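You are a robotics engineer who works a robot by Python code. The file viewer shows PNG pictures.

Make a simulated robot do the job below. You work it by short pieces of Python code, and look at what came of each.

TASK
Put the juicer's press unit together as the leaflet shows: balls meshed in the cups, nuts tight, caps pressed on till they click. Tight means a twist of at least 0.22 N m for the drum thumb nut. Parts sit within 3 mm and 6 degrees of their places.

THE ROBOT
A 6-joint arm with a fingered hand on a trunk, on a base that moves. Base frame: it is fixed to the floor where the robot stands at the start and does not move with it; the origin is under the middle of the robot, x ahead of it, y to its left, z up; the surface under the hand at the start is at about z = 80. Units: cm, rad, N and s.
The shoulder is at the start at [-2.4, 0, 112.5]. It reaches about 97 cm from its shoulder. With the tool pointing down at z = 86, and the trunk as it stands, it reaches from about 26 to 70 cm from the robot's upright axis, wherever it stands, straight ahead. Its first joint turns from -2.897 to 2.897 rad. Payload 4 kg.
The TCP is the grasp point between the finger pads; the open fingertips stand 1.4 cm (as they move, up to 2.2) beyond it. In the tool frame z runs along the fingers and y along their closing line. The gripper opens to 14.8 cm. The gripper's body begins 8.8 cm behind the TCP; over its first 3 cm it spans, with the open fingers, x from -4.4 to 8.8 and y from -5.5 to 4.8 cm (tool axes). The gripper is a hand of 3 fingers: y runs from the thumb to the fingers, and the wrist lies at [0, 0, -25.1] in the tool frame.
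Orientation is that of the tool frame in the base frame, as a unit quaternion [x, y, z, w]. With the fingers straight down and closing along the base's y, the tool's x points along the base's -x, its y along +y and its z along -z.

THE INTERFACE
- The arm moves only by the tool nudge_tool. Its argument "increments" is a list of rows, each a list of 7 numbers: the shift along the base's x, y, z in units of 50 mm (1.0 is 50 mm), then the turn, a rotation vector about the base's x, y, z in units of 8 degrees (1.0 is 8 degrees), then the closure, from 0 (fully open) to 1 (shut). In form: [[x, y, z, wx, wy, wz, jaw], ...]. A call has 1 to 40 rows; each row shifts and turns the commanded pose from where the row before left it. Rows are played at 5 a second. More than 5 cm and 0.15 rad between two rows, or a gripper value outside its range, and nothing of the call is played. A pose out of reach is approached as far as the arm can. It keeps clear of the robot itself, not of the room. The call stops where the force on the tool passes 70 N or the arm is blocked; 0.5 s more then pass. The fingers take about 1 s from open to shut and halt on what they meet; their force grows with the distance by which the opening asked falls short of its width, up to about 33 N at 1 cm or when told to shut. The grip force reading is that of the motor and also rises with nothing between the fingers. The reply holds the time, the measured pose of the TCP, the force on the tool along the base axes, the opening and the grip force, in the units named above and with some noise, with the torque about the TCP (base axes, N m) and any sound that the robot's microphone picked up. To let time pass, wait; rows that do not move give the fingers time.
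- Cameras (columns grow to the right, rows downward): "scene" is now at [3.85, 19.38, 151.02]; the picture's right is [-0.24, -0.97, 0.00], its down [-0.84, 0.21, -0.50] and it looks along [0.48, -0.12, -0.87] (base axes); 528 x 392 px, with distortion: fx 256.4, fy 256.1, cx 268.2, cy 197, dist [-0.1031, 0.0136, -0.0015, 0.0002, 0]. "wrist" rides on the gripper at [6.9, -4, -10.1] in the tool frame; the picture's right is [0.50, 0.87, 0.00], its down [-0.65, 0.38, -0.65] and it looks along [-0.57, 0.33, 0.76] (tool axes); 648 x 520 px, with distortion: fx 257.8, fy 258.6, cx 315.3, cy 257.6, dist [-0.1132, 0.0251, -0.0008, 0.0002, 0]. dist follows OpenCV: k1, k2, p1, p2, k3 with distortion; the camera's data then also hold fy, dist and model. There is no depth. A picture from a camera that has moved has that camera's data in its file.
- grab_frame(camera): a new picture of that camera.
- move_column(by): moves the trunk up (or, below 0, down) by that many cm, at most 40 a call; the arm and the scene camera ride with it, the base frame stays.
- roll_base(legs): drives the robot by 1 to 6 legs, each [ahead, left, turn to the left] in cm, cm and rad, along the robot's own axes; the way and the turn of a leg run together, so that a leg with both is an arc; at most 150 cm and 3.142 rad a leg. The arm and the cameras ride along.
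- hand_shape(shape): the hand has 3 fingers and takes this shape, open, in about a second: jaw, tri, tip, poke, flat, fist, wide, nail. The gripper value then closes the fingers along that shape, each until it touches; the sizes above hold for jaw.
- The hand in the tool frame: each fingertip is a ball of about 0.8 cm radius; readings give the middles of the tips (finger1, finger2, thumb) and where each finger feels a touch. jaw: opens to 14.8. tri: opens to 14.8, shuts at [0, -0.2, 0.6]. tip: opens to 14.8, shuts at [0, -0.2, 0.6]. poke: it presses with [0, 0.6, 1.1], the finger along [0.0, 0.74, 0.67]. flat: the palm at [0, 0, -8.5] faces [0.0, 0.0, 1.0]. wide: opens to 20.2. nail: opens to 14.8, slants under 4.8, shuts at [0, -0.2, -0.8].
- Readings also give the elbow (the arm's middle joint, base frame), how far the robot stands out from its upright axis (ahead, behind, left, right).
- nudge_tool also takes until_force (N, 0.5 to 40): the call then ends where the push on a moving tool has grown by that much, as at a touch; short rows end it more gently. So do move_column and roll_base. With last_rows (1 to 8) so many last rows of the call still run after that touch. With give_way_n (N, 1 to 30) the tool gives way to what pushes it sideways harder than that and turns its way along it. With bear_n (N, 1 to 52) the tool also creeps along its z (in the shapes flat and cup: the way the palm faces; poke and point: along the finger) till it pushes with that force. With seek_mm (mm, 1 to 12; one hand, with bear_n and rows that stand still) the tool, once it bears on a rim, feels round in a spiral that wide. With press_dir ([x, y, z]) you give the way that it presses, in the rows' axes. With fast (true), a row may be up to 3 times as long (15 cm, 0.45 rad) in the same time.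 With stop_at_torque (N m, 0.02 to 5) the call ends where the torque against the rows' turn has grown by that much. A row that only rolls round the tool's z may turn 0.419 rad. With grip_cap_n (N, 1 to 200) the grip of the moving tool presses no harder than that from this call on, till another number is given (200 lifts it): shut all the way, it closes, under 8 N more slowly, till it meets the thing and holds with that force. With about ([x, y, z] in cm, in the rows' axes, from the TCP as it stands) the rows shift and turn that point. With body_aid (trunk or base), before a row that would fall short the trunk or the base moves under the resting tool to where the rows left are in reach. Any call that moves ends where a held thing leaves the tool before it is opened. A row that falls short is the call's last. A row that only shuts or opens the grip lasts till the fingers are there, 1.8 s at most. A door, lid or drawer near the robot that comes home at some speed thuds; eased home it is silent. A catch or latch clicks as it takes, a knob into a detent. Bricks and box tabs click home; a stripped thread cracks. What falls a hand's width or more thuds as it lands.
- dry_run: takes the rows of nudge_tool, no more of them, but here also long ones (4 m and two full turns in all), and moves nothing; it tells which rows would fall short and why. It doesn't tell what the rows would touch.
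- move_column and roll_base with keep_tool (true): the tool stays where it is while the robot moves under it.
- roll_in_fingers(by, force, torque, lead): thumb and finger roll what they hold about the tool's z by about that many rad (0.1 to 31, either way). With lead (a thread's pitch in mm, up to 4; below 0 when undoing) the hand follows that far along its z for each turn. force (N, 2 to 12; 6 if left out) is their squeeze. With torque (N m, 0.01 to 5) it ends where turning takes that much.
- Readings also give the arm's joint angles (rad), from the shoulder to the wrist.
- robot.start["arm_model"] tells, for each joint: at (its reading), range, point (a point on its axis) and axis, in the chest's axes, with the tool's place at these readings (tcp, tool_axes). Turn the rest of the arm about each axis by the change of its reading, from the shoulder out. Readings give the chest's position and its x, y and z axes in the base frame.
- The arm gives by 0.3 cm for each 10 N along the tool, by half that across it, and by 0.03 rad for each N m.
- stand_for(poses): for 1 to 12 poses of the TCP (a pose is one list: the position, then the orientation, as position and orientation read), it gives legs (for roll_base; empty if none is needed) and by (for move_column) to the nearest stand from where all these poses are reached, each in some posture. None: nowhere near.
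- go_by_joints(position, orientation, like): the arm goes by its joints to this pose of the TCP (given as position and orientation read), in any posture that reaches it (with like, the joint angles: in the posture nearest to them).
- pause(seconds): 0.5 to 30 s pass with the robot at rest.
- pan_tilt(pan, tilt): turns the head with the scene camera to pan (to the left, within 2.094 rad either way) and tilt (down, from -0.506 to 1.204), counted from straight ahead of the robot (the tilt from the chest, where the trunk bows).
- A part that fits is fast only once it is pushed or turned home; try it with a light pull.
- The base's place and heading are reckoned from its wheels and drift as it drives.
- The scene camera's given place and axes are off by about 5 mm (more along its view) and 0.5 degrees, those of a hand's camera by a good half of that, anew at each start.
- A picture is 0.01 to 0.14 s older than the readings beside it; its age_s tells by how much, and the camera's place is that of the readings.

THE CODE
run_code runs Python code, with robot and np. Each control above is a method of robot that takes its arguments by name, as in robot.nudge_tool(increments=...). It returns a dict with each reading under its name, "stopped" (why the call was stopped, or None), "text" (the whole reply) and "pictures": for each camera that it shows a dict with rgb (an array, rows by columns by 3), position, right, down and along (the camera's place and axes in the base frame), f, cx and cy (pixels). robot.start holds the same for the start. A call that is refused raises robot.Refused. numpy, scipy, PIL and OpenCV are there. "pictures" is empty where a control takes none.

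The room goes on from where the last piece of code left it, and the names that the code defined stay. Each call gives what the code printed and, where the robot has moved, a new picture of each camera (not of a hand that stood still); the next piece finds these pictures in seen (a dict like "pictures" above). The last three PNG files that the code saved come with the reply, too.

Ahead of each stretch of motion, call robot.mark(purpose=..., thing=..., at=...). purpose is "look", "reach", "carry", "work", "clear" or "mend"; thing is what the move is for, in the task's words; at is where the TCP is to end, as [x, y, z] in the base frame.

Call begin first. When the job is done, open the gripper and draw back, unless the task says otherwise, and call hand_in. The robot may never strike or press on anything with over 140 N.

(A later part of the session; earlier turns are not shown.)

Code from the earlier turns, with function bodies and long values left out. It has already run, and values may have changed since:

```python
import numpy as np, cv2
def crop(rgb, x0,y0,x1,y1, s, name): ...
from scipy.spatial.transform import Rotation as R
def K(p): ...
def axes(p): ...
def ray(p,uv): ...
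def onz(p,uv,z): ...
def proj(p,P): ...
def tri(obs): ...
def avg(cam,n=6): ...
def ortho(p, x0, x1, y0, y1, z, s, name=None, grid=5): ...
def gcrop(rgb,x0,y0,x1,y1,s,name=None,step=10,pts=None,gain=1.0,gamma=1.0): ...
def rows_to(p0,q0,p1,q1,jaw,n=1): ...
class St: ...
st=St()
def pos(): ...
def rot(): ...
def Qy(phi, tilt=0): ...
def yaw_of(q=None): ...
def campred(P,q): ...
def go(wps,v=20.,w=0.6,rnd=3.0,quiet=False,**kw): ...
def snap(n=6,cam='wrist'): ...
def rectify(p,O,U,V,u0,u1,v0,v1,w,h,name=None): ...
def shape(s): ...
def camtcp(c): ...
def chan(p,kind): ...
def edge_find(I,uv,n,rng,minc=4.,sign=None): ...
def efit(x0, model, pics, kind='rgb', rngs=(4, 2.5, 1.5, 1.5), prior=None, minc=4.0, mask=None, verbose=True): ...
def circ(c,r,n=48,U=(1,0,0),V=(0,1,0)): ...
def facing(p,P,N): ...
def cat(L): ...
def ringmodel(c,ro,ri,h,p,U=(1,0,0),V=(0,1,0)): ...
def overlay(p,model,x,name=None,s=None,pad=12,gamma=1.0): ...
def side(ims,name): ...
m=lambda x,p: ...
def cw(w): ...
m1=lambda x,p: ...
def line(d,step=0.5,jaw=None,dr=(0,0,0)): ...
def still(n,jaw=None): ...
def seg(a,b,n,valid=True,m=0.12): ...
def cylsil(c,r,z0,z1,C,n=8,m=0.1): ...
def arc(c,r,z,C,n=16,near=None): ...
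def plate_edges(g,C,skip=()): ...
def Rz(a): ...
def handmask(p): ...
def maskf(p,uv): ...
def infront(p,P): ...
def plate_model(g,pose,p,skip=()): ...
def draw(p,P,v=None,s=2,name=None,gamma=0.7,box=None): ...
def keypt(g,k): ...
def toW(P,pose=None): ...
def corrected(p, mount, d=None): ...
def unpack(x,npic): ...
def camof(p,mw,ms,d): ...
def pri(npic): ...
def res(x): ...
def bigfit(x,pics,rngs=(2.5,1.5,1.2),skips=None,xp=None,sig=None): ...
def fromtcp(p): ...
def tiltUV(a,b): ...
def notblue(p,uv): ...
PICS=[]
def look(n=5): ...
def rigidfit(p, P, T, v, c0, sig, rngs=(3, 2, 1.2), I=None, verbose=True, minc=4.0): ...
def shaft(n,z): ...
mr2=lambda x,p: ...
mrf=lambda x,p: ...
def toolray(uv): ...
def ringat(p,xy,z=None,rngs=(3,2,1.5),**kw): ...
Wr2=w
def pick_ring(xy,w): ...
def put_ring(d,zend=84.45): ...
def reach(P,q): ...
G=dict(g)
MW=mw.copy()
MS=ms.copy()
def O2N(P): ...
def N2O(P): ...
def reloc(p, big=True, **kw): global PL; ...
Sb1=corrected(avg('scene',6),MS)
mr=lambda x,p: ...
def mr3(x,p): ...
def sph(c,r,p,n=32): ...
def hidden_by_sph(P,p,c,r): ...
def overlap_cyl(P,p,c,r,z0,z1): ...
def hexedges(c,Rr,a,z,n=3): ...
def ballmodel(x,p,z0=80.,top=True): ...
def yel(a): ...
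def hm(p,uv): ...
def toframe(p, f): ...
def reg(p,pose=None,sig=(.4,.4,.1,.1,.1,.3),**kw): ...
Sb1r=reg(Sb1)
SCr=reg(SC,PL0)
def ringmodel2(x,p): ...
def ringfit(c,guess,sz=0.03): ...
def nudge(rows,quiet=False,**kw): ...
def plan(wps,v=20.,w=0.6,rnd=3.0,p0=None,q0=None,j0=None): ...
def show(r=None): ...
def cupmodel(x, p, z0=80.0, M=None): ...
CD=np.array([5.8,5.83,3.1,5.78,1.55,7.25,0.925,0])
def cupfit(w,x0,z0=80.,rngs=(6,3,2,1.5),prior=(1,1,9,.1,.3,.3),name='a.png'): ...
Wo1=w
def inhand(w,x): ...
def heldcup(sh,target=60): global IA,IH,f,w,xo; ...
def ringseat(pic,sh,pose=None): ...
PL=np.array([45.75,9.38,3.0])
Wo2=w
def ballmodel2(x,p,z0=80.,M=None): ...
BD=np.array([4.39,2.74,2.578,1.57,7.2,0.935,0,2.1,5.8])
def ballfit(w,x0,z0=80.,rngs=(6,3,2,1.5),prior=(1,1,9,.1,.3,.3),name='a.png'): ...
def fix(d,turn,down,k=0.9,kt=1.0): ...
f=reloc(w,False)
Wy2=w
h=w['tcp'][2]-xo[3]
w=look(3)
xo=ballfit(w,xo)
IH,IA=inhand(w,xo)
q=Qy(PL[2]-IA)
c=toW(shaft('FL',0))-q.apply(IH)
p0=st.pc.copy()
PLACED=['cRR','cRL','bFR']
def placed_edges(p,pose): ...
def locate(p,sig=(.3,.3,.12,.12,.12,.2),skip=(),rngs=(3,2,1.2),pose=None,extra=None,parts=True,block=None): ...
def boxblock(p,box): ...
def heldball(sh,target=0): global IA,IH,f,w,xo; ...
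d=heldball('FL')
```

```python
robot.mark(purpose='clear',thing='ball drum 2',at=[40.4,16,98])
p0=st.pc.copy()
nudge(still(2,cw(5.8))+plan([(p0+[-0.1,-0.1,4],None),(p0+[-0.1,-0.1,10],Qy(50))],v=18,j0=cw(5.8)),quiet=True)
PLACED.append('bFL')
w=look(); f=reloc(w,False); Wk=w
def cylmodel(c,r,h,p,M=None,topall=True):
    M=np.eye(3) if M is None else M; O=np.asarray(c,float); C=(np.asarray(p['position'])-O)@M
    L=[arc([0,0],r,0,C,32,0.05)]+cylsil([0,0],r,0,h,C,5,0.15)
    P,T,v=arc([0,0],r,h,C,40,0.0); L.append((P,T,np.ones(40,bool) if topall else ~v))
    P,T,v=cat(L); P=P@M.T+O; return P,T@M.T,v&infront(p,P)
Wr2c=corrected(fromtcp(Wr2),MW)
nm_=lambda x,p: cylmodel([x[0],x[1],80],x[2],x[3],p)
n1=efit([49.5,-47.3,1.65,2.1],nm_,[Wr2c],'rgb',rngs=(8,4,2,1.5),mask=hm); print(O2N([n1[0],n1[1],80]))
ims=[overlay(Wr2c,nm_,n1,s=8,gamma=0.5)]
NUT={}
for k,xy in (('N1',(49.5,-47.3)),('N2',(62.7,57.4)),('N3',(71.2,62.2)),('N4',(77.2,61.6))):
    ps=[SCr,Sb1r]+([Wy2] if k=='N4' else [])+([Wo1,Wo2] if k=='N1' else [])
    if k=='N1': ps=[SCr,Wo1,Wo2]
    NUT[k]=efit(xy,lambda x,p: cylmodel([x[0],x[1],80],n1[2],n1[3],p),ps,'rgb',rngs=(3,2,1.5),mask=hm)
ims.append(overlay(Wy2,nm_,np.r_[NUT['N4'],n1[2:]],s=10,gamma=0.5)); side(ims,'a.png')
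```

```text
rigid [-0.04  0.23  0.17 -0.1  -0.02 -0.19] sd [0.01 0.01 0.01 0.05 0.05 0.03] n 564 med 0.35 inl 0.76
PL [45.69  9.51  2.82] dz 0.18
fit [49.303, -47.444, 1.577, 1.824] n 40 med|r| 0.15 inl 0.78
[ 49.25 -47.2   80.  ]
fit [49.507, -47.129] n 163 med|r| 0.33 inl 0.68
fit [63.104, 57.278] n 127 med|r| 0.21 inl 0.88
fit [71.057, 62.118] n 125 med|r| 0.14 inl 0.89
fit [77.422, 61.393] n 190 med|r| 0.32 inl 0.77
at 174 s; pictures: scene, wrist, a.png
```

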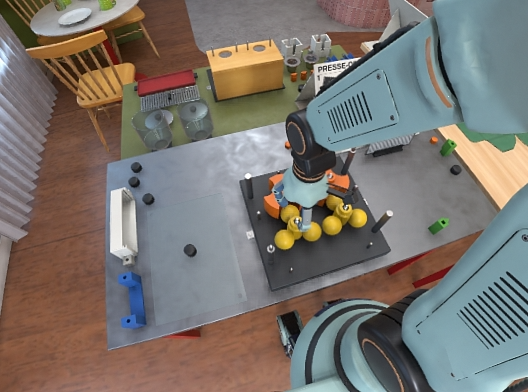

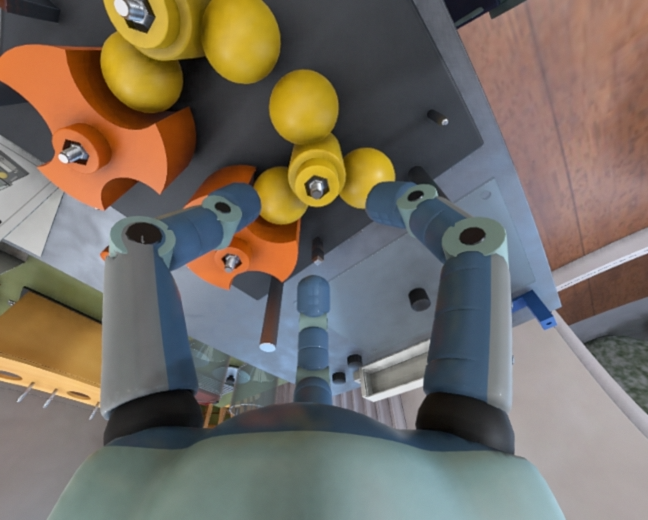

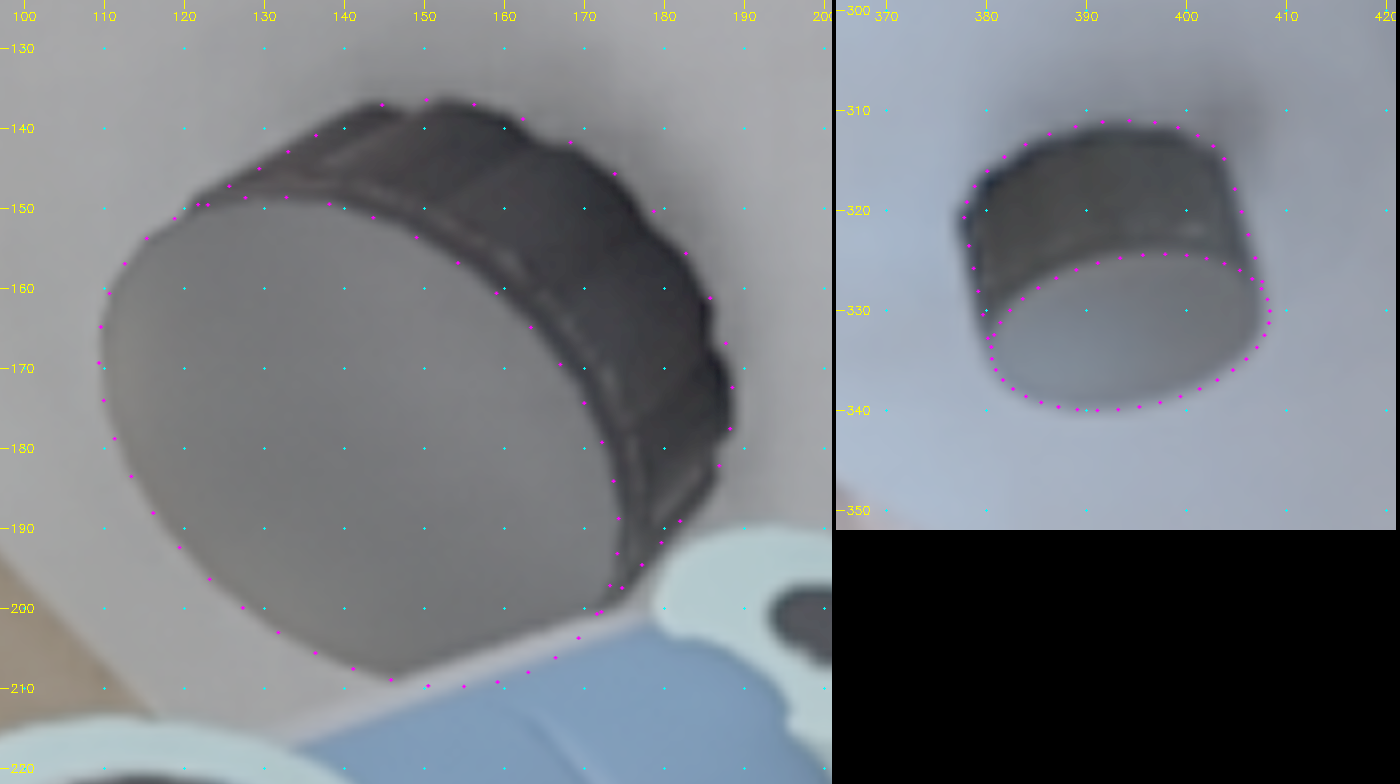

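```python
PL=np.array([45.72,9.42,2.95])
def basepose(): return np.array(st.r['robot x, y, heading'],float)
def rollto(x,y,th=0.0):
    b=basepose(); d=Rz(-b[2])[:2,:2]@([x,y]-b[:2]); p0=pos()
    st.r=robot.roll_base(legs=[[float(d[0]),float(d[1]),float(th-b[2])]]); b2=basepose()
    M=Rz(b2[2]-b[2]); st.pc=M@(st.pc-[b[0],b[1],0])+[b2[0],b2[1],0]; st.qc=R.from_matrix(M)*st.qc
    show(); print('base',b2,'err',(pos()-st.pc).round(2))
robot.mark(purpose='reach',thing='thumb nut 2',at=[63.1,57.3,81.7])
rollto(10.8,47.5)
w=look(); Wl=w; Sl=corrected(avg('scene',8),MS)
f=locate(Sl,sig=(1.5,1.5,.1,.1,.1,1.5),rngs=(6,4,2,1.2)); o=f([0,0,88.]); print(o,locate.th); PL=np.array([o[0],o[1],locate.th])
draw(Sl,locate.P,locate.v,3,'a.png',box=(100,80,528,330))
```

```text
t 181.7 p [38.75, 48.54, 98.34] phi 51.0 zax [-0.23 -0.04] F [1.1, 0.2, -0.4] T [-0.01, -0.04, -0.04] w 5.89 gf 0.1
   | stops so far: 1
   | stopped in leg 1: the robot was blocked (the scanner: something stands in the base's way); the commanded pose is now the measured one
base [10.6  42.55  0.02] err [ 0.1  -0.1  -0.23]
rigid [ 0.17  0.35  0.13 -0.02  0.    0.41] sd [0.03 0.05 0.06 0.08 0.08 0.07] n 789 med 0.20 inl 0.90
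[45.89  9.77 88.13] 3.357415360158026
at 182 s; pictures: scene, wrist, a.png
```

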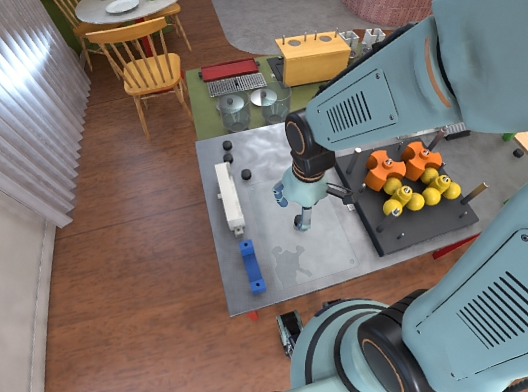

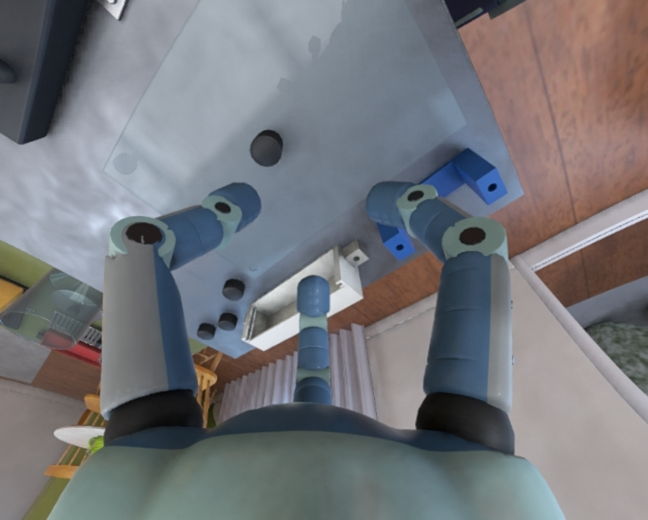

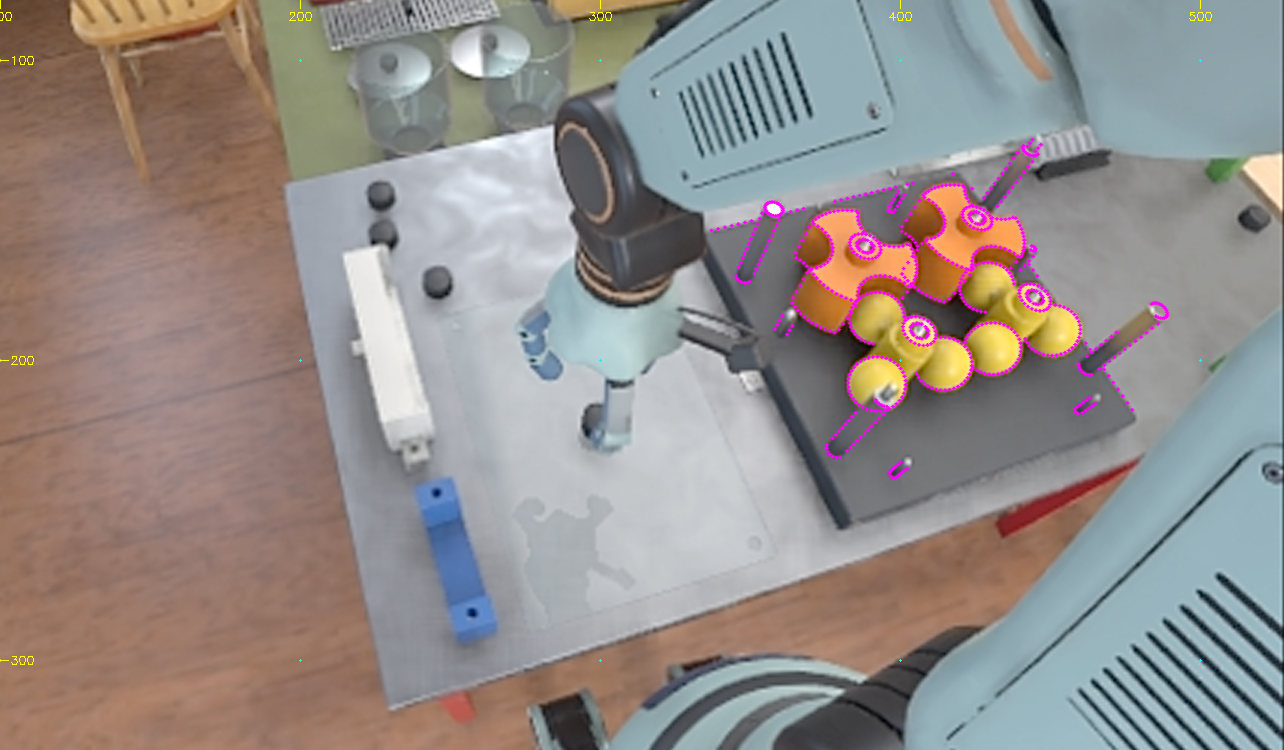

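```python
PLA=np.array([45.69,9.34,2.89])
def A2N(P): P=np.asarray(P,float); return toW((P-[PLA[0],PLA[1],0])@Rz(np.radians(PLA[2])))
def N2A(P): P=np.asarray(P,float); return toW((P-[PL[0],PL[1],0])@Rz(np.radians(PL[2])),PLA)
def camA(p,pose=None):
    pose=PL if pose is None else pose
    M=Rz(np.radians(PLA[2]-pose[2])); c=dict(p); c['position']=M@(p['position']-[pose[0],pose[1],0])+[PLA[0],PLA[1],0]; c['right'],c['down'],c['along']=axes(p)@M.T
    if 'tcp' in p: c['tcp']=M@(p['tcp']-[pose[0],pose[1],0])+[PLA[0],PLA[1],0]; c['q']=R.from_matrix(M)*p['q']
    return c
SlA=camA(toframe(Sl,f)); WlA=camA(Wl); Wy2A=camA(Wy2,[45.8,9.45,3.0])
side([gcrop(Wl['rgb'],185,225,385,365,6,gamma=1.2)],'a.png')
side([gcrop(Sl['rgb'],205,135,275,300,7,gamma=1.3),gcrop(Sb1['rgb'],100,155,165,335,6.4,gamma=1.3)],'b.png')
side([gcrop(PICS[27]['rgb'],325,330,435,420,7,gamma=1.2),gcrop(Wy2['rgb'],500,190,648,360,4.5,gamma=1.2)],'c.png')
```

```text
at 182 s; pictures: a.png, b.png, c.png
```

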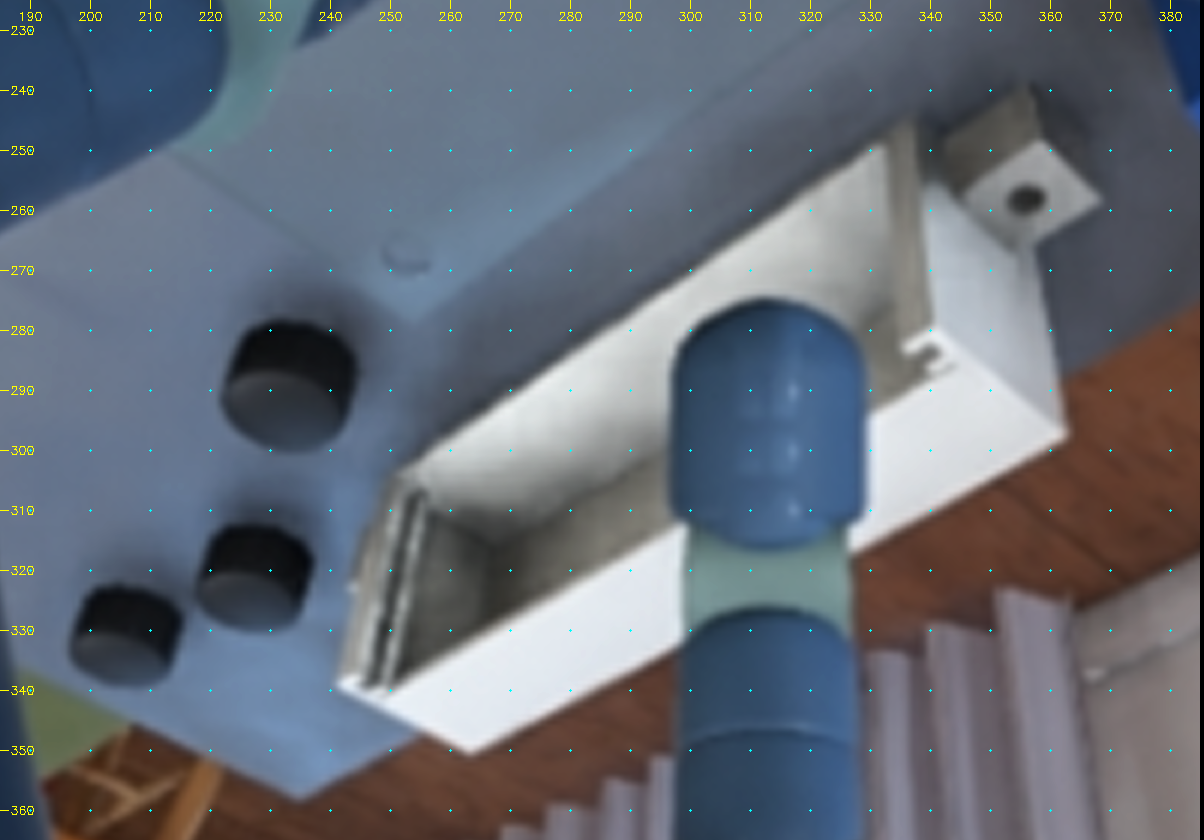

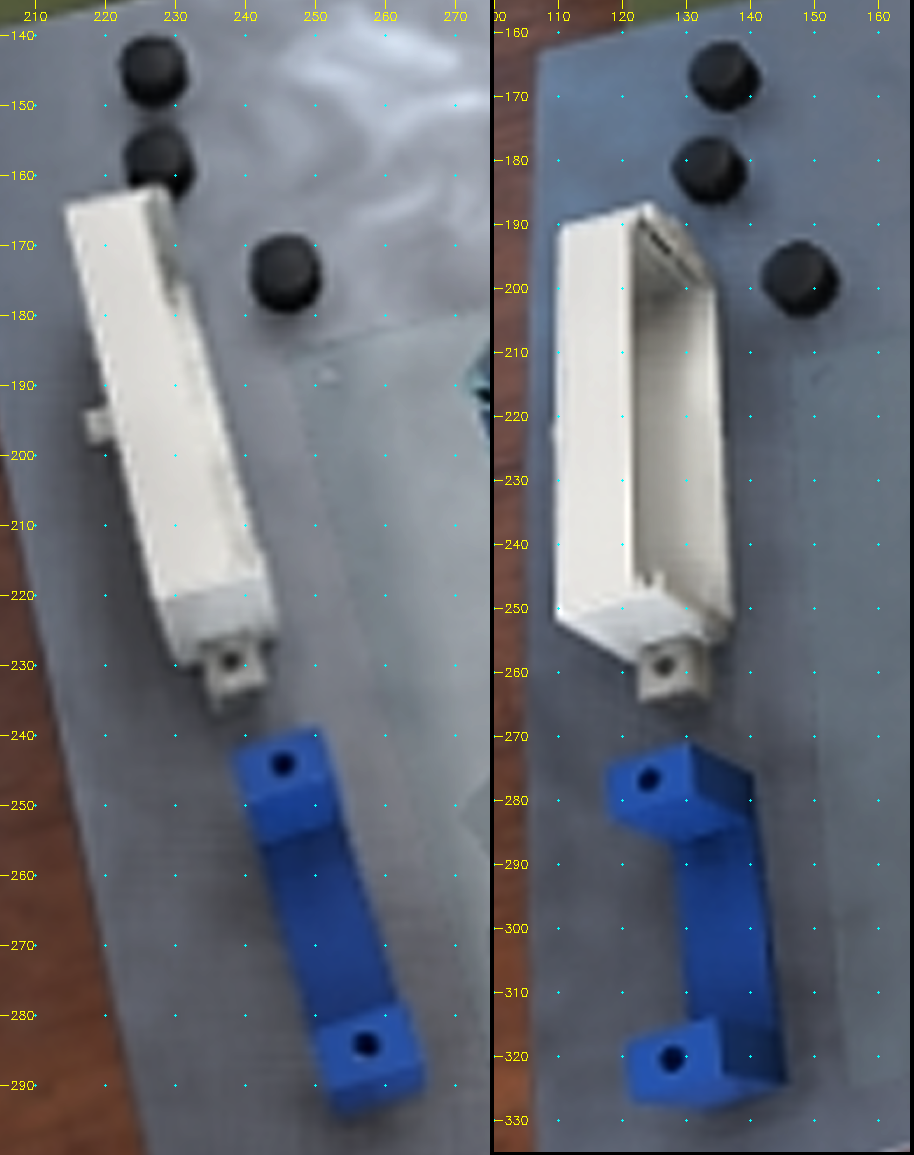

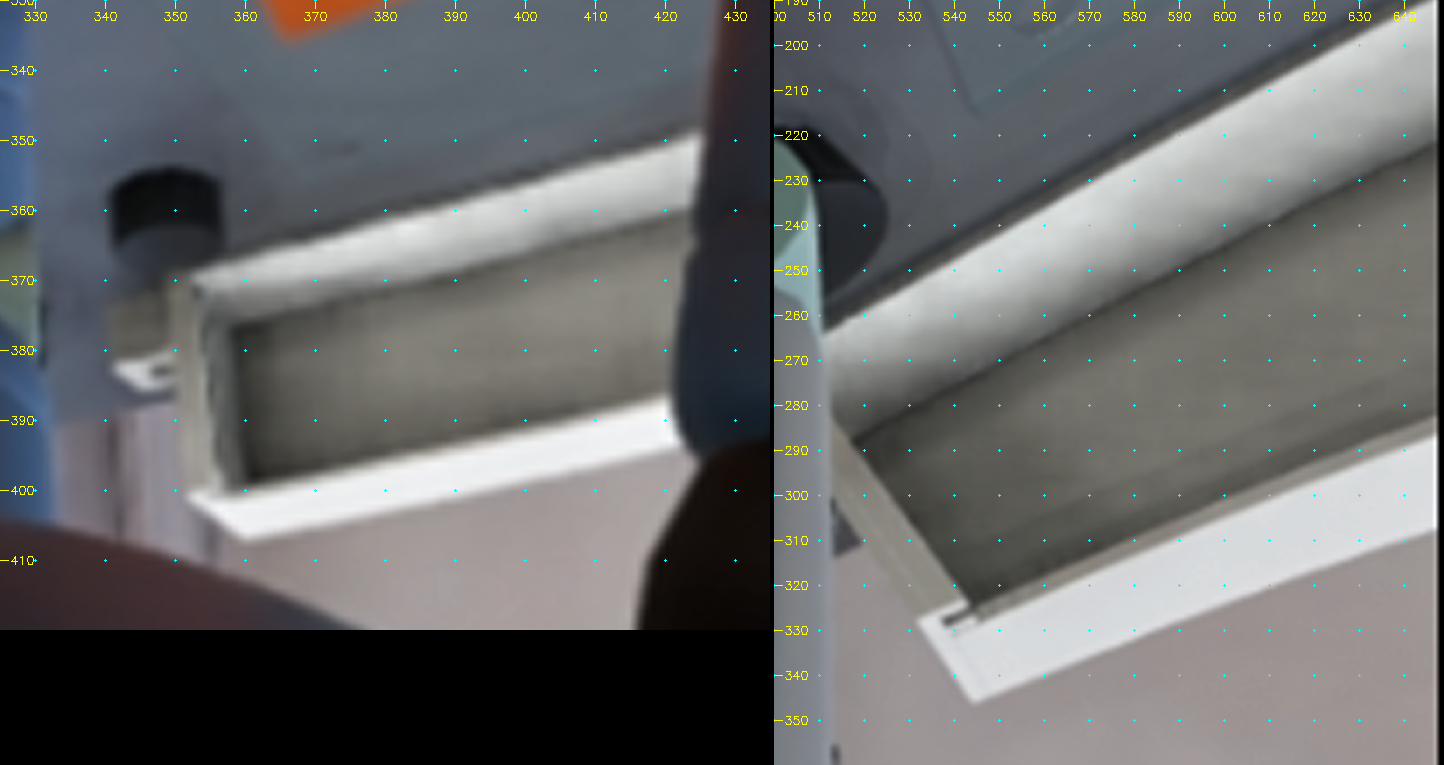

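```python
for nm2,ob in (('far-open-top',[(WlA,(241,339.3)),(Wy2A,(532,328)),(Sb1r,(124.5,186.5))]),('far-back-top',[(WlA,(263.5,350.5)),(Wy2A,(544.5,346)),(Sb1r,(110,190)),(SlA,(214.3,164.3))]),
  ('near-back-top',[(WlA,(363,297.5)),(Sb1r,(109.7,251)),(SlA,(227.5,220.3))]),('near-open-top',[(WlA,(341,279.7)),(Sb1r,(126.5,247))]),('lug hole',[(WlA,(356,258.3)),(Sb1r,(126.5,258.8)),(SlA,(238,229.3))]),
  ('lug out-back',[(WlA,(368.7,258.4)),(Sb1r,(122.5,263.5))]),('lug out-open',[(WlA,(358.5,248.3)),(Sb1r,(130.7,262))]),
  ('blue far hole',[(WlA,(400,248)),(Sb1r,(124,276.7)),(SlA,(245.3,244.1))]),('blue near hole',[(WlA,(492.5,187)),(Sb1r,(127.7,320.3)),(SlA,(257.2,284.1))])):
    X,e=tri(ob); print(nm2,X,np.round(e,1).tolist())
print(onz(WlA,[(337.5,244.5),(251.5,303.5),(356.5,239.3)],80))
for k in ('N2','N3','N4'):
    print(k,NUT[k]); efit(NUT[k],lambda x,p: cylmodel([x[0],x[1],80],1.58,1.83,p),[WlA],'rgb',rngs=(4,2,1.5),mask=hm)
    P=A2N([*NUT[k],81.3]); print(P,robot.dry_run(increments=rows_to(st.pc,st.qc,P,Qy(20),0.6))['text'][:60])
```

```text
far-open-top [65.4  62.23 86.62] [[-0.1, 0.7], [-0.4, -0.6], [0.1, 0.2]]
far-back-top [65.13 66.69 86.68] [[-0.6, 0.8], [-0.0, -0.4], [0.3, 0.3], [-0.3, 0.1]]
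near-back-top [45.12 65.55 86.82] [[-0.3, 0.9], [0.4, 0.3], [-0.1, 0.1]]
near-open-top [45.33 61.   86.81] [[-0.2, 0.1], [-0.0, 0.1]]
lug hole [44.   63.35 81.88] [[-0.1, 0.6], [0.3, 0.1], [-0.1, 0.1]]
lug out-back [42.81 64.61 81.72] [[-0.7, 0.9], [0.2, 0.5]]
lug out-open [42.94 62.38 81.46] [[-0.3, 0.4], [0.1, 0.2]]
blue far hole [37.71 62.08 85.79] [[0.1, 0.2], [0.2, 0.0], [-0.1, -0.0]]
blue near hole [26.78 61.22 85.73] [[0.1, 0.7], [0.3, -0.1], [-0.0, 0.2]]
[[45.25 61.01 80.  ]
 [64.3  61.94 80.  ]
 [42.7  61.94 80.  ]]
N2 [63.1  57.28]
fit [62.927, 57.136] n 64 med|r| 0.14 inl 0.94
[62.92 57.85 81.3 ] every row is in reach
fingertips at the last pose, as now be
N3 [71.06 62.12]
fit [70.724, 61.9] n 65 med|r| 0.15 inl 0.94
[70.83 62.75 81.3 ] every row is in reach
fingertips at the last pose, as now be
N4 [77.42 61.39]
fit [76.742, 61.283] n 64 med|r| 0.15 inl 0.92
[77.2  62.08 81.3 ] every row is in reach
fingertips at the last pose, as now be
at 182 s; pictures: scene, wrist
```

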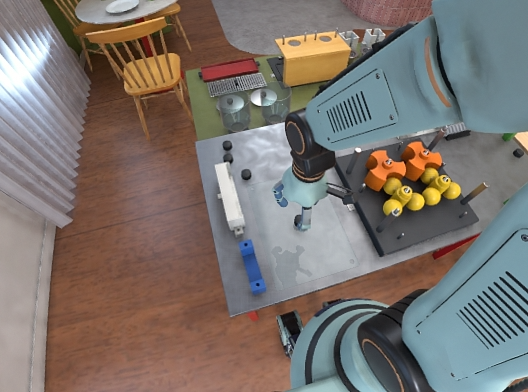

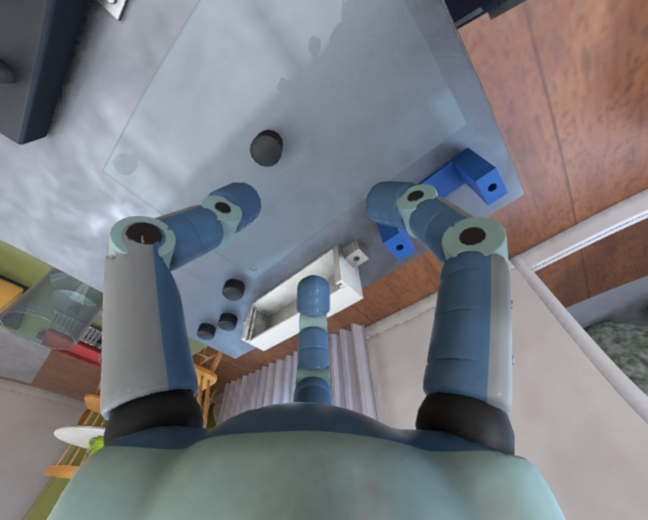

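```python
NUT['N2']=np.array([63.0,57.2]); NUT['N3']=np.array([70.9,62.0]); NUT['N4']=np.array([77.15,61.35])
c=A2N([*NUT['N2'],0]); q=Qy(40)
robot.mark(purpose='reach',thing='thumb nut 2',at=[c[0],c[1],81.7])
st.pc=pos()+[0,0,0.1]
go([([c[0]-3,c[1]-1.5,94],q,cw(4.9)),([c[0],c[1],89],q),([c[0],c[1],84.6],q)],v=20,rnd=2.5)
w=look(); Wn2=w
def nutmodel(x,p): return cylmodel([x[0],x[1],x[2]],x[5],x[6],p,R.from_rotvec(np.radians([x[3],x[4],0])).as_matrix())
xn=efit([c[0],c[1],79.95,0,0,1.58,1.83],nutmodel,[w],'rgb',rngs=(8,4,2,1.5),mask=hm,prior=[1,1,.01,.01,.01,1,1]); overlay(w,nutmodel,xn,'a.png',gamma=0.6); print(w['q'].inv().apply(xn[:3]-w['tcp']),st.r['fingertips'])
```

```text
t 184.2 p [62.54, 57.9, 84.53] phi 39.9 zax [0. 0.] F [0.1, -0.3, 0.3] T [-0.01, -0.03, 0.02] w 5.13 gf 0.0
   | stops so far: 1
   err [-0.27  0.13 -0.07]
fit [63.084, 57.791, 79.95, -0.0, 0.0, 1.578, 1.831] n 54 med|r| 0.22 inl 0.93
[-0.52 -0.2   4.58] [[2.89, 1.62, 0.67], [-2.98, 1.74, 0.57], [-0.01, -3.43, 0.66]]
at 184 s; pictures: scene, wrist, a.png
```

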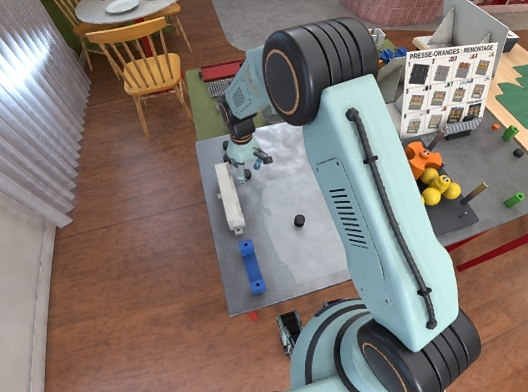

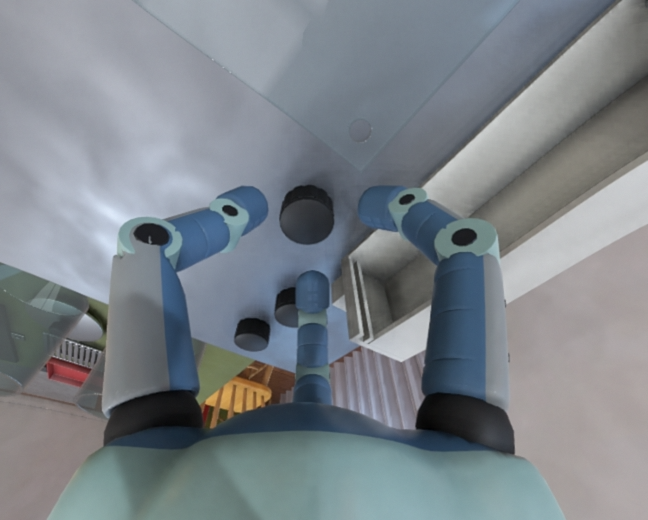

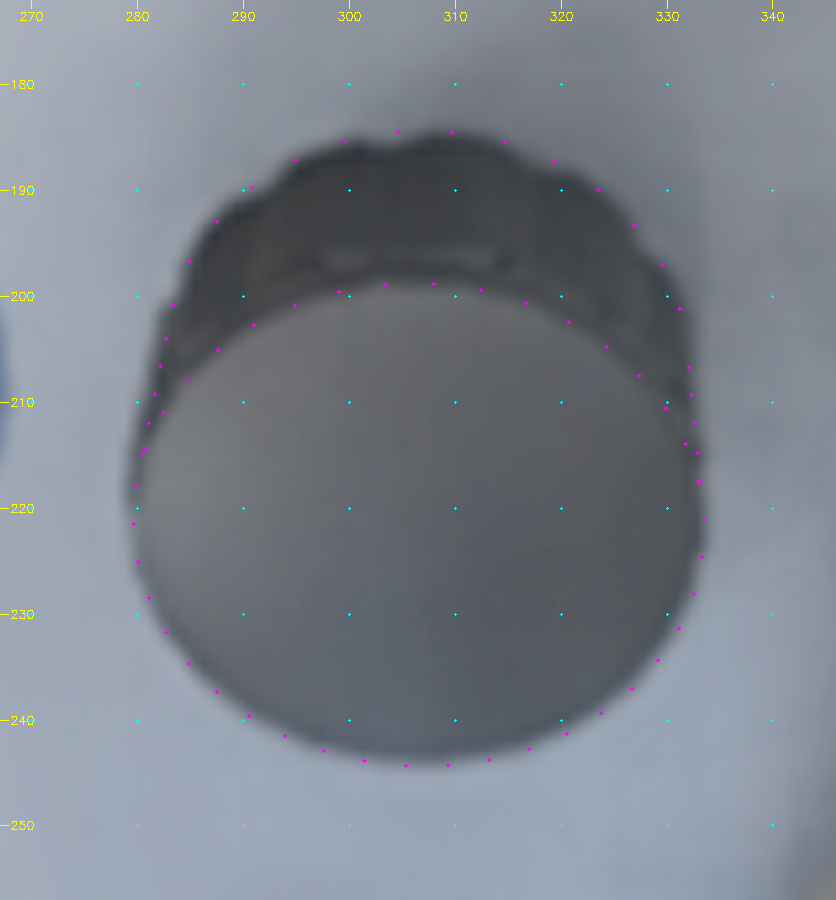

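```python
def nutfit(w,c0,prior=(1,1,.05,1.5,1.5),rngs=(5,3,2,1.5),name='a.png'):
    m=lambda x,p: nutmodel(np.r_[x,1.578,1.831],p)
    x=efit(np.r_[c0,0,0],m,[w],'rgb',rngs=rngs,mask=tipmask,prior=prior,minc=3); overlay(w,m,x,name,gamma=0.6); return x
def tipmask(p,uv):
    # drop points near the fingertips' images
    ok=np.ones(len(uv),bool)
    for t in p['tips']:
        for back in (0,0.8):
            Pw=p['tcp']+p['q'].apply(t+np.r_[t[:2]/np.linalg.norm(t[:2])*back*0.5,-back]); D=np.linalg.norm(Pw-p['position'])
            if t[0]<-0.8 and back>0: continue
            ok&=np.linalg.norm(uv-proj(p,Pw),axis=1)>(1.08 if t[0]>-0.8 else 0.6)*258/D
    return ok
def grab_nut(xn,w):
    global IH
    d=xn[:3]-w['tcp']
    go([(st.pc+[d[0]*0.9,d[1]*0.9,-0.9],None),(st.pc+[d[0]*0.9,d[1]*0.9,d[2]+1.75],None,cw(4.5))],v=7,rnd=0.4,quiet=True)
    nudge(still(4,1.0),grip_cap_n=10)
    w2=look(3); x=nutfit(w2,np.r_[w2['tcp'][:2],xn[2]+(w2['tcp'][2]-st.pc[2])*0.6],prior=(1,1,.15,.2,.2)); IH=w2['q'].inv().apply(x[:3]-w2['tcp']); print('in hand',IH,st.r['fingertips'])
def heldnut(sh):
    global xo,f,w,IH
    w=look(); f=locate(w,block=boxblock(w,(270,185,355,275)))
    x=nutfit(w,w['tcp']+w['q'].apply(IH)); IH=w['q'].inv().apply(x[:3]-w['tcp']); xo=np.r_[x[:2],0,x[2:]]
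    zb=x[2]-(f([0,0,88.])[2]-88); d=f(shaft(sh,92.7))-x[:3]
    print('inhand',IH,'stud-nut',d[:2],'bottom z %.2f'%zb); return d
grab_nut(xn,w)
assert 2.5<st.r['grip_width']<3.5
q=Qy(40); c=toW(shaft('RL',0))-q.apply(IH)
robot.mark(purpose='carry',thing='thumb nut 2',at=[c[0],c[1],94])
p0=st.pc.copy()
go([(p0+[0,0,4],None),([61,52,95],None),([c[0]+1,c[1]+8,99],q),([c[0],c[1],98],q),([c[0],c[1],93.6+IH[2]],q)],v=20,rnd=2)
d=heldnut('RL'); draw(w,locate.P,locate.v,2,'b.png')
```

```text
t 187.5 p [63.28, 57.58, 81.79] phi 39.9 zax [0.23 0.02] F [-0.2, 0.0, -0.7] T [0.01, 0.03, 0.03] w 2.75 gf 10.4
   | mean force: [-0.05, 0.13, 0.22]
   | touch: [[1.38, 0.98, 0.55], [-1.59, 0.91, 0.59], [-0.12, -1.41, 0.46]]
   | stops so far: 1
   err [-0.02 -0.09  0.02]
fit [63.234, 57.645, 80.051, -1.301, -0.058] n 33 med|r| 0.10 inl 0.94
in hand [0.04 0.07 1.74] [[2.08, 1.08, 0.61], [-2.08, 1.12, 0.58], [0.04, -1.89, 0.58]]
t 191.3 p [50.47, 16.68, 95.37] phi 39.9 zax [-0.23 -0.02] F [-0.1, -0.1, -0.5] T [0.03, -0.02, -0.05] w 2.7 gf 10.1
   | touch: [[1.41, 1.01, 0.63], [-1.65, 1.05, 0.57], [-0.14, -1.26, 0.48]]
   | stops so far: 1
   err [-0.17 -0.1   0.03]
rigid [ 0.07 -0.1  -0.03 -0.01  0.15  0.  ] sd [0.01 0.01 0.01 0.05 0.05 0.02] n 373 med 0.29 inl 0.82
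fit [50.449, 16.845, 93.606, -2.167, -0.025] n 29 med|r| 0.14 inl 0.86
inhand [-0.01  0.17  1.76] stud-nut [ 0.2  -0.09] bottom z 93.62
at 191 s; pictures: scene, wrist, a.png, b.png
```

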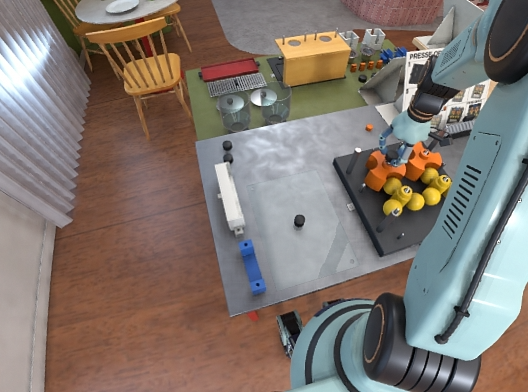

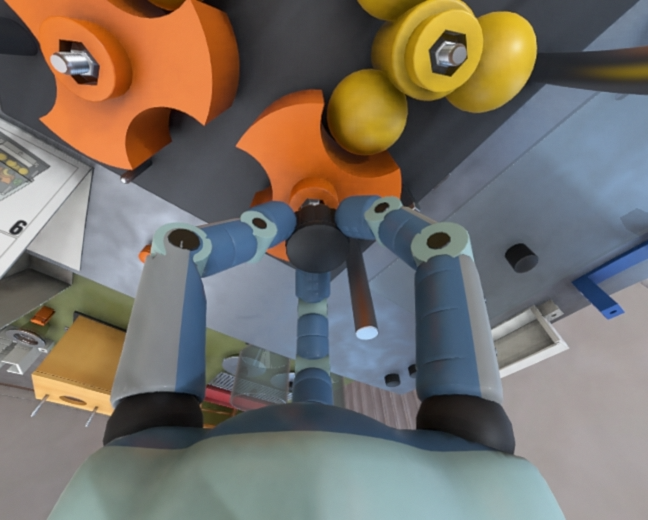

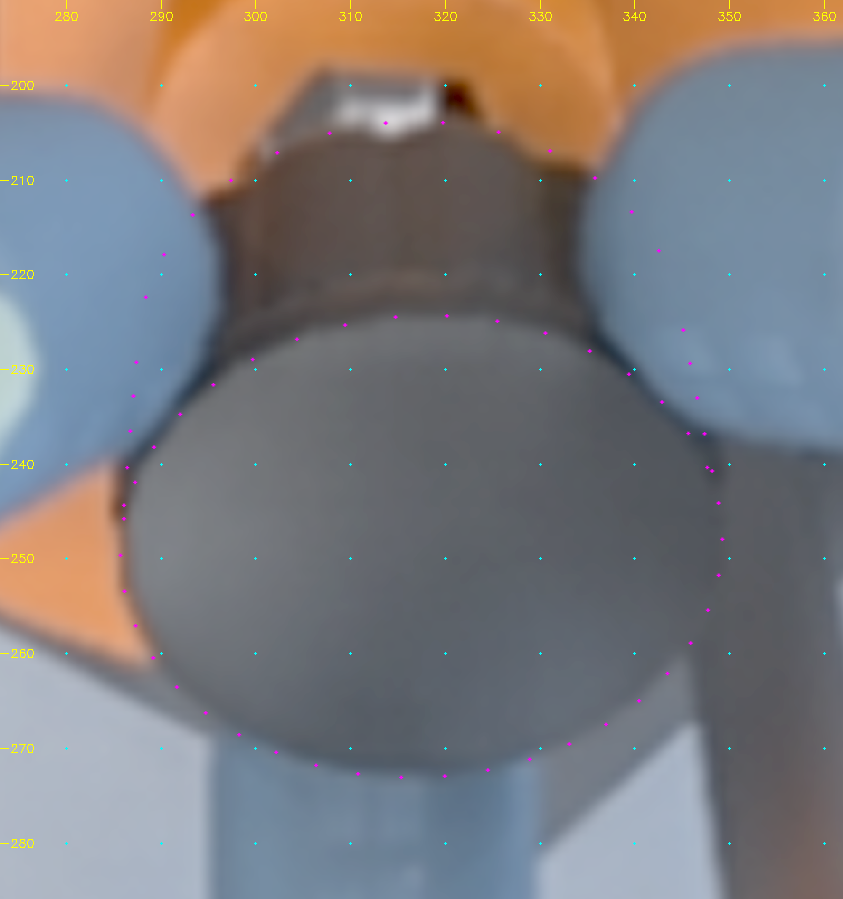

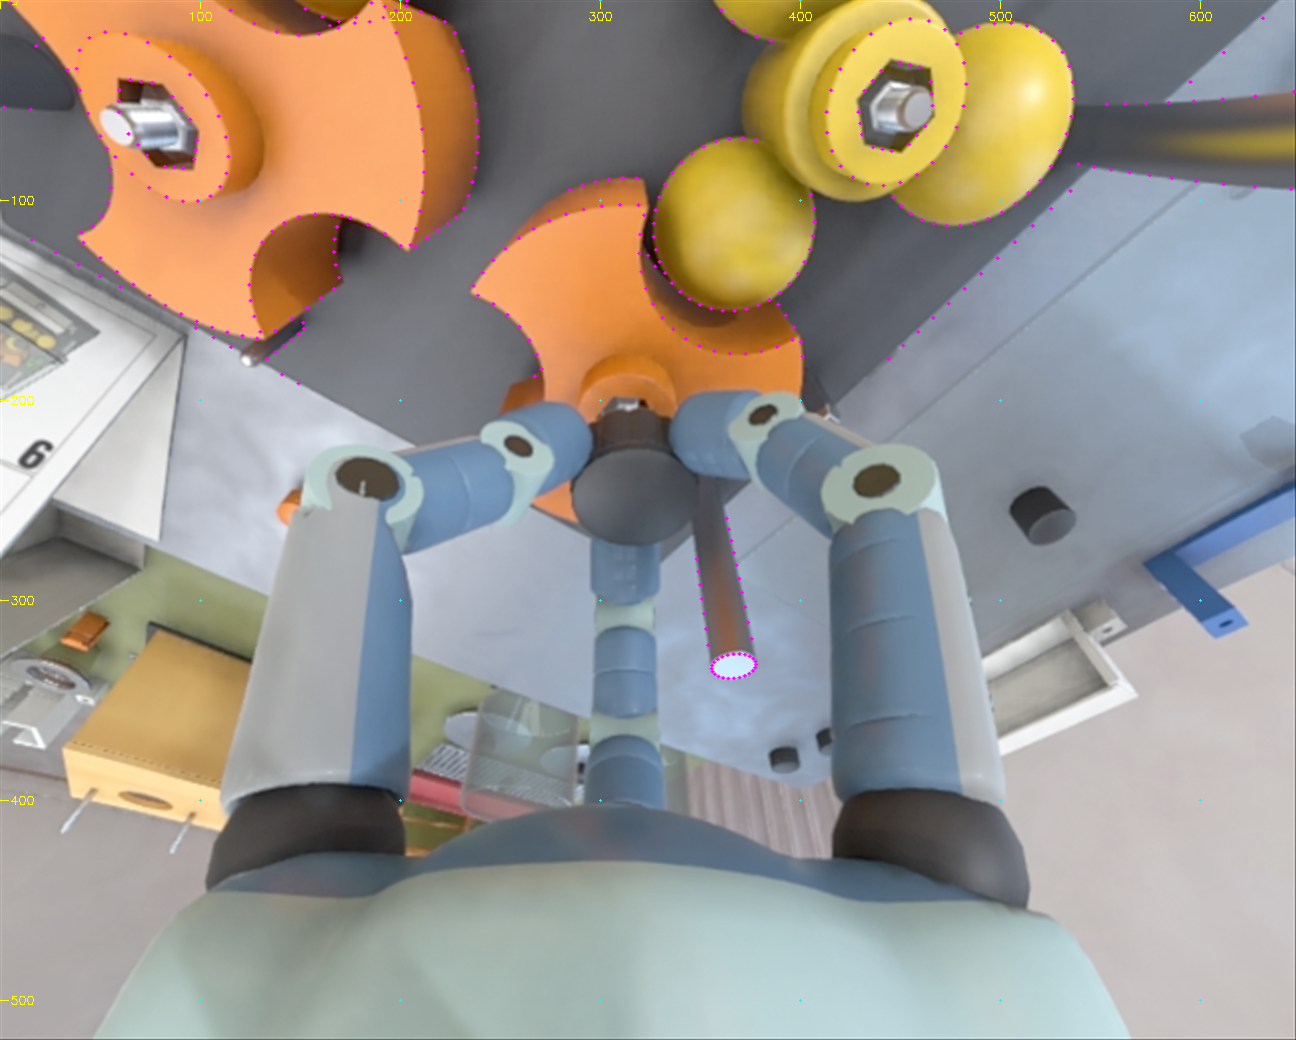

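```python
nudge(fix(d,0,0.25,0.9,0.5)+line([0,0,-0.4],0.4),quiet=True)
d=heldnut('RL')
nudge(fix(d,0,0.1,0.7,0)+line([0,0,-1.5],0.15),until_force=3.5)
d=heldnut('RL')
```

```text
rigid [-0.02  0.07  0.05  0.01  0.08 -0.01] sd [0.01 0.01 0.01 0.05 0.05 0.02] n 352 med 0.31 inl 0.78
fit [50.642, 16.885, 92.991, -1.262, -0.21] n 27 med|r| 0.13 inl 0.85
inhand [-0.01  0.17  1.77] stud-nut [-0.08  0.03] bottom z 92.94
t 193.2 p [50.67, 16.71, 94.75] phi 39.9 zax [0.04 0.92] F [0.1, -0.5, 1.2] T [0.01, -0.01, 0.0] w 2.66 gf 9.7
   | touch: [[1.38, 0.97, 0.62], [-1.63, 1.07, 0.64], [-0.11, -1.27, 0.65]]
   | stops so far: 1
   | stopped in row 3: the force on the tool changed by as much as was asked; the commanded pose now lies on the row's line, as far along as the tool got
   err [-0.09  0.02  0.  ]
rigid [-0.02  0.04  0.07  0.03  0.09  0.01] sd [0.01 0.01 0.01 0.05 0.06 0.02] n 348 med 0.31 inl 0.77
fit [50.648, 16.933, 92.99, -0.69, -0.963] n 26 med|r| 0.12 inl 0.85
inhand [-0.01  0.2   1.76] stud-nut [-0.09 -0.04] bottom z 92.92
at 193 s; pictures: scene, wrist, a.png
```

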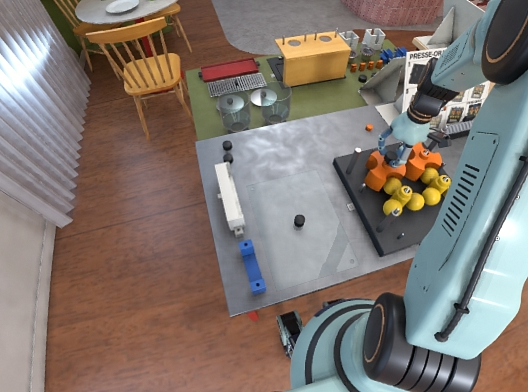

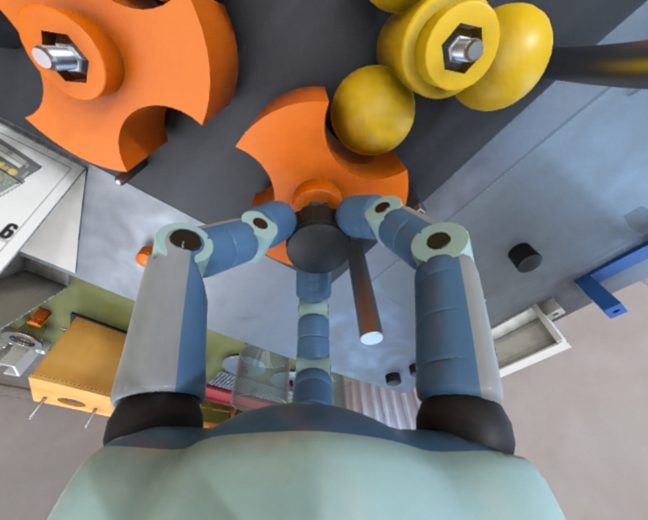

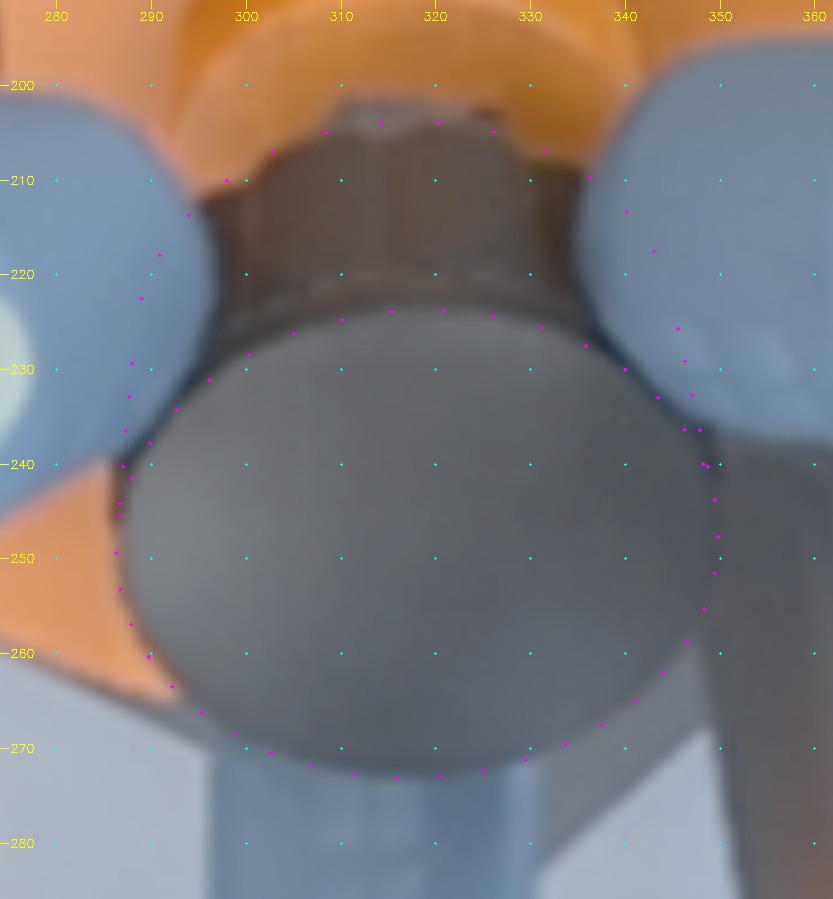

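```python
def turn_rows(deg,center,step=8.,shift=(0,0,0)):
    n=int(np.ceil(abs(deg)/step)); a=np.radians(deg/n); r_=-np.r_[center[:2],0]; rows=[]
    for i in range(n):
        r2=Rz(a)@r_; d=r2-r_+np.array(shift)/n; r_=r2
        rows.append([*(d/5),0,0,deg/n/8,st.jaw])
    return [[float(v) for v in r] for r in rows]
robot.mark(purpose='work',thing='thumb nut 2',at=[50.6,16.8,93.3])
off=w['q'].apply(IH)
nudge(line([-0.07,-0.03,0],0.3)+still(2)+turn_rows(-120,off),bear_n=4)
d=heldnut('RL')
```

```text
t 197.3 p [50.37, 16.96, 94.63] phi -80.4 zax [ 1.31 -0.48] F [0.1, -0.5, 4.3] T [0.03, -0.01, 0.0] w 2.67 gf 9.8
   | touch: [[1.41, 1.06, 0.63], [-1.6, 1.07, 0.58], [-0.14, -1.2, 0.57]]
   | stops so far: 1
   err [-0.09 -0.01  0.  ]
rigid [-0.09 -0.1   0.04  0.04 -0.06  0.01] sd [0.01 0.01 0.01 0.05 0.05 0.03] n 352 med 0.30 inl 0.73
fit [50.615, 16.858, 92.941, 0.178, 1.728] n 31 med|r| 0.20 inl 0.90
inhand [-0.01  0.22  1.7 ] stud-nut [-0.12 -0.1 ] bottom z 92.91
at 197 s; pictures: scene, wrist, a.png
```

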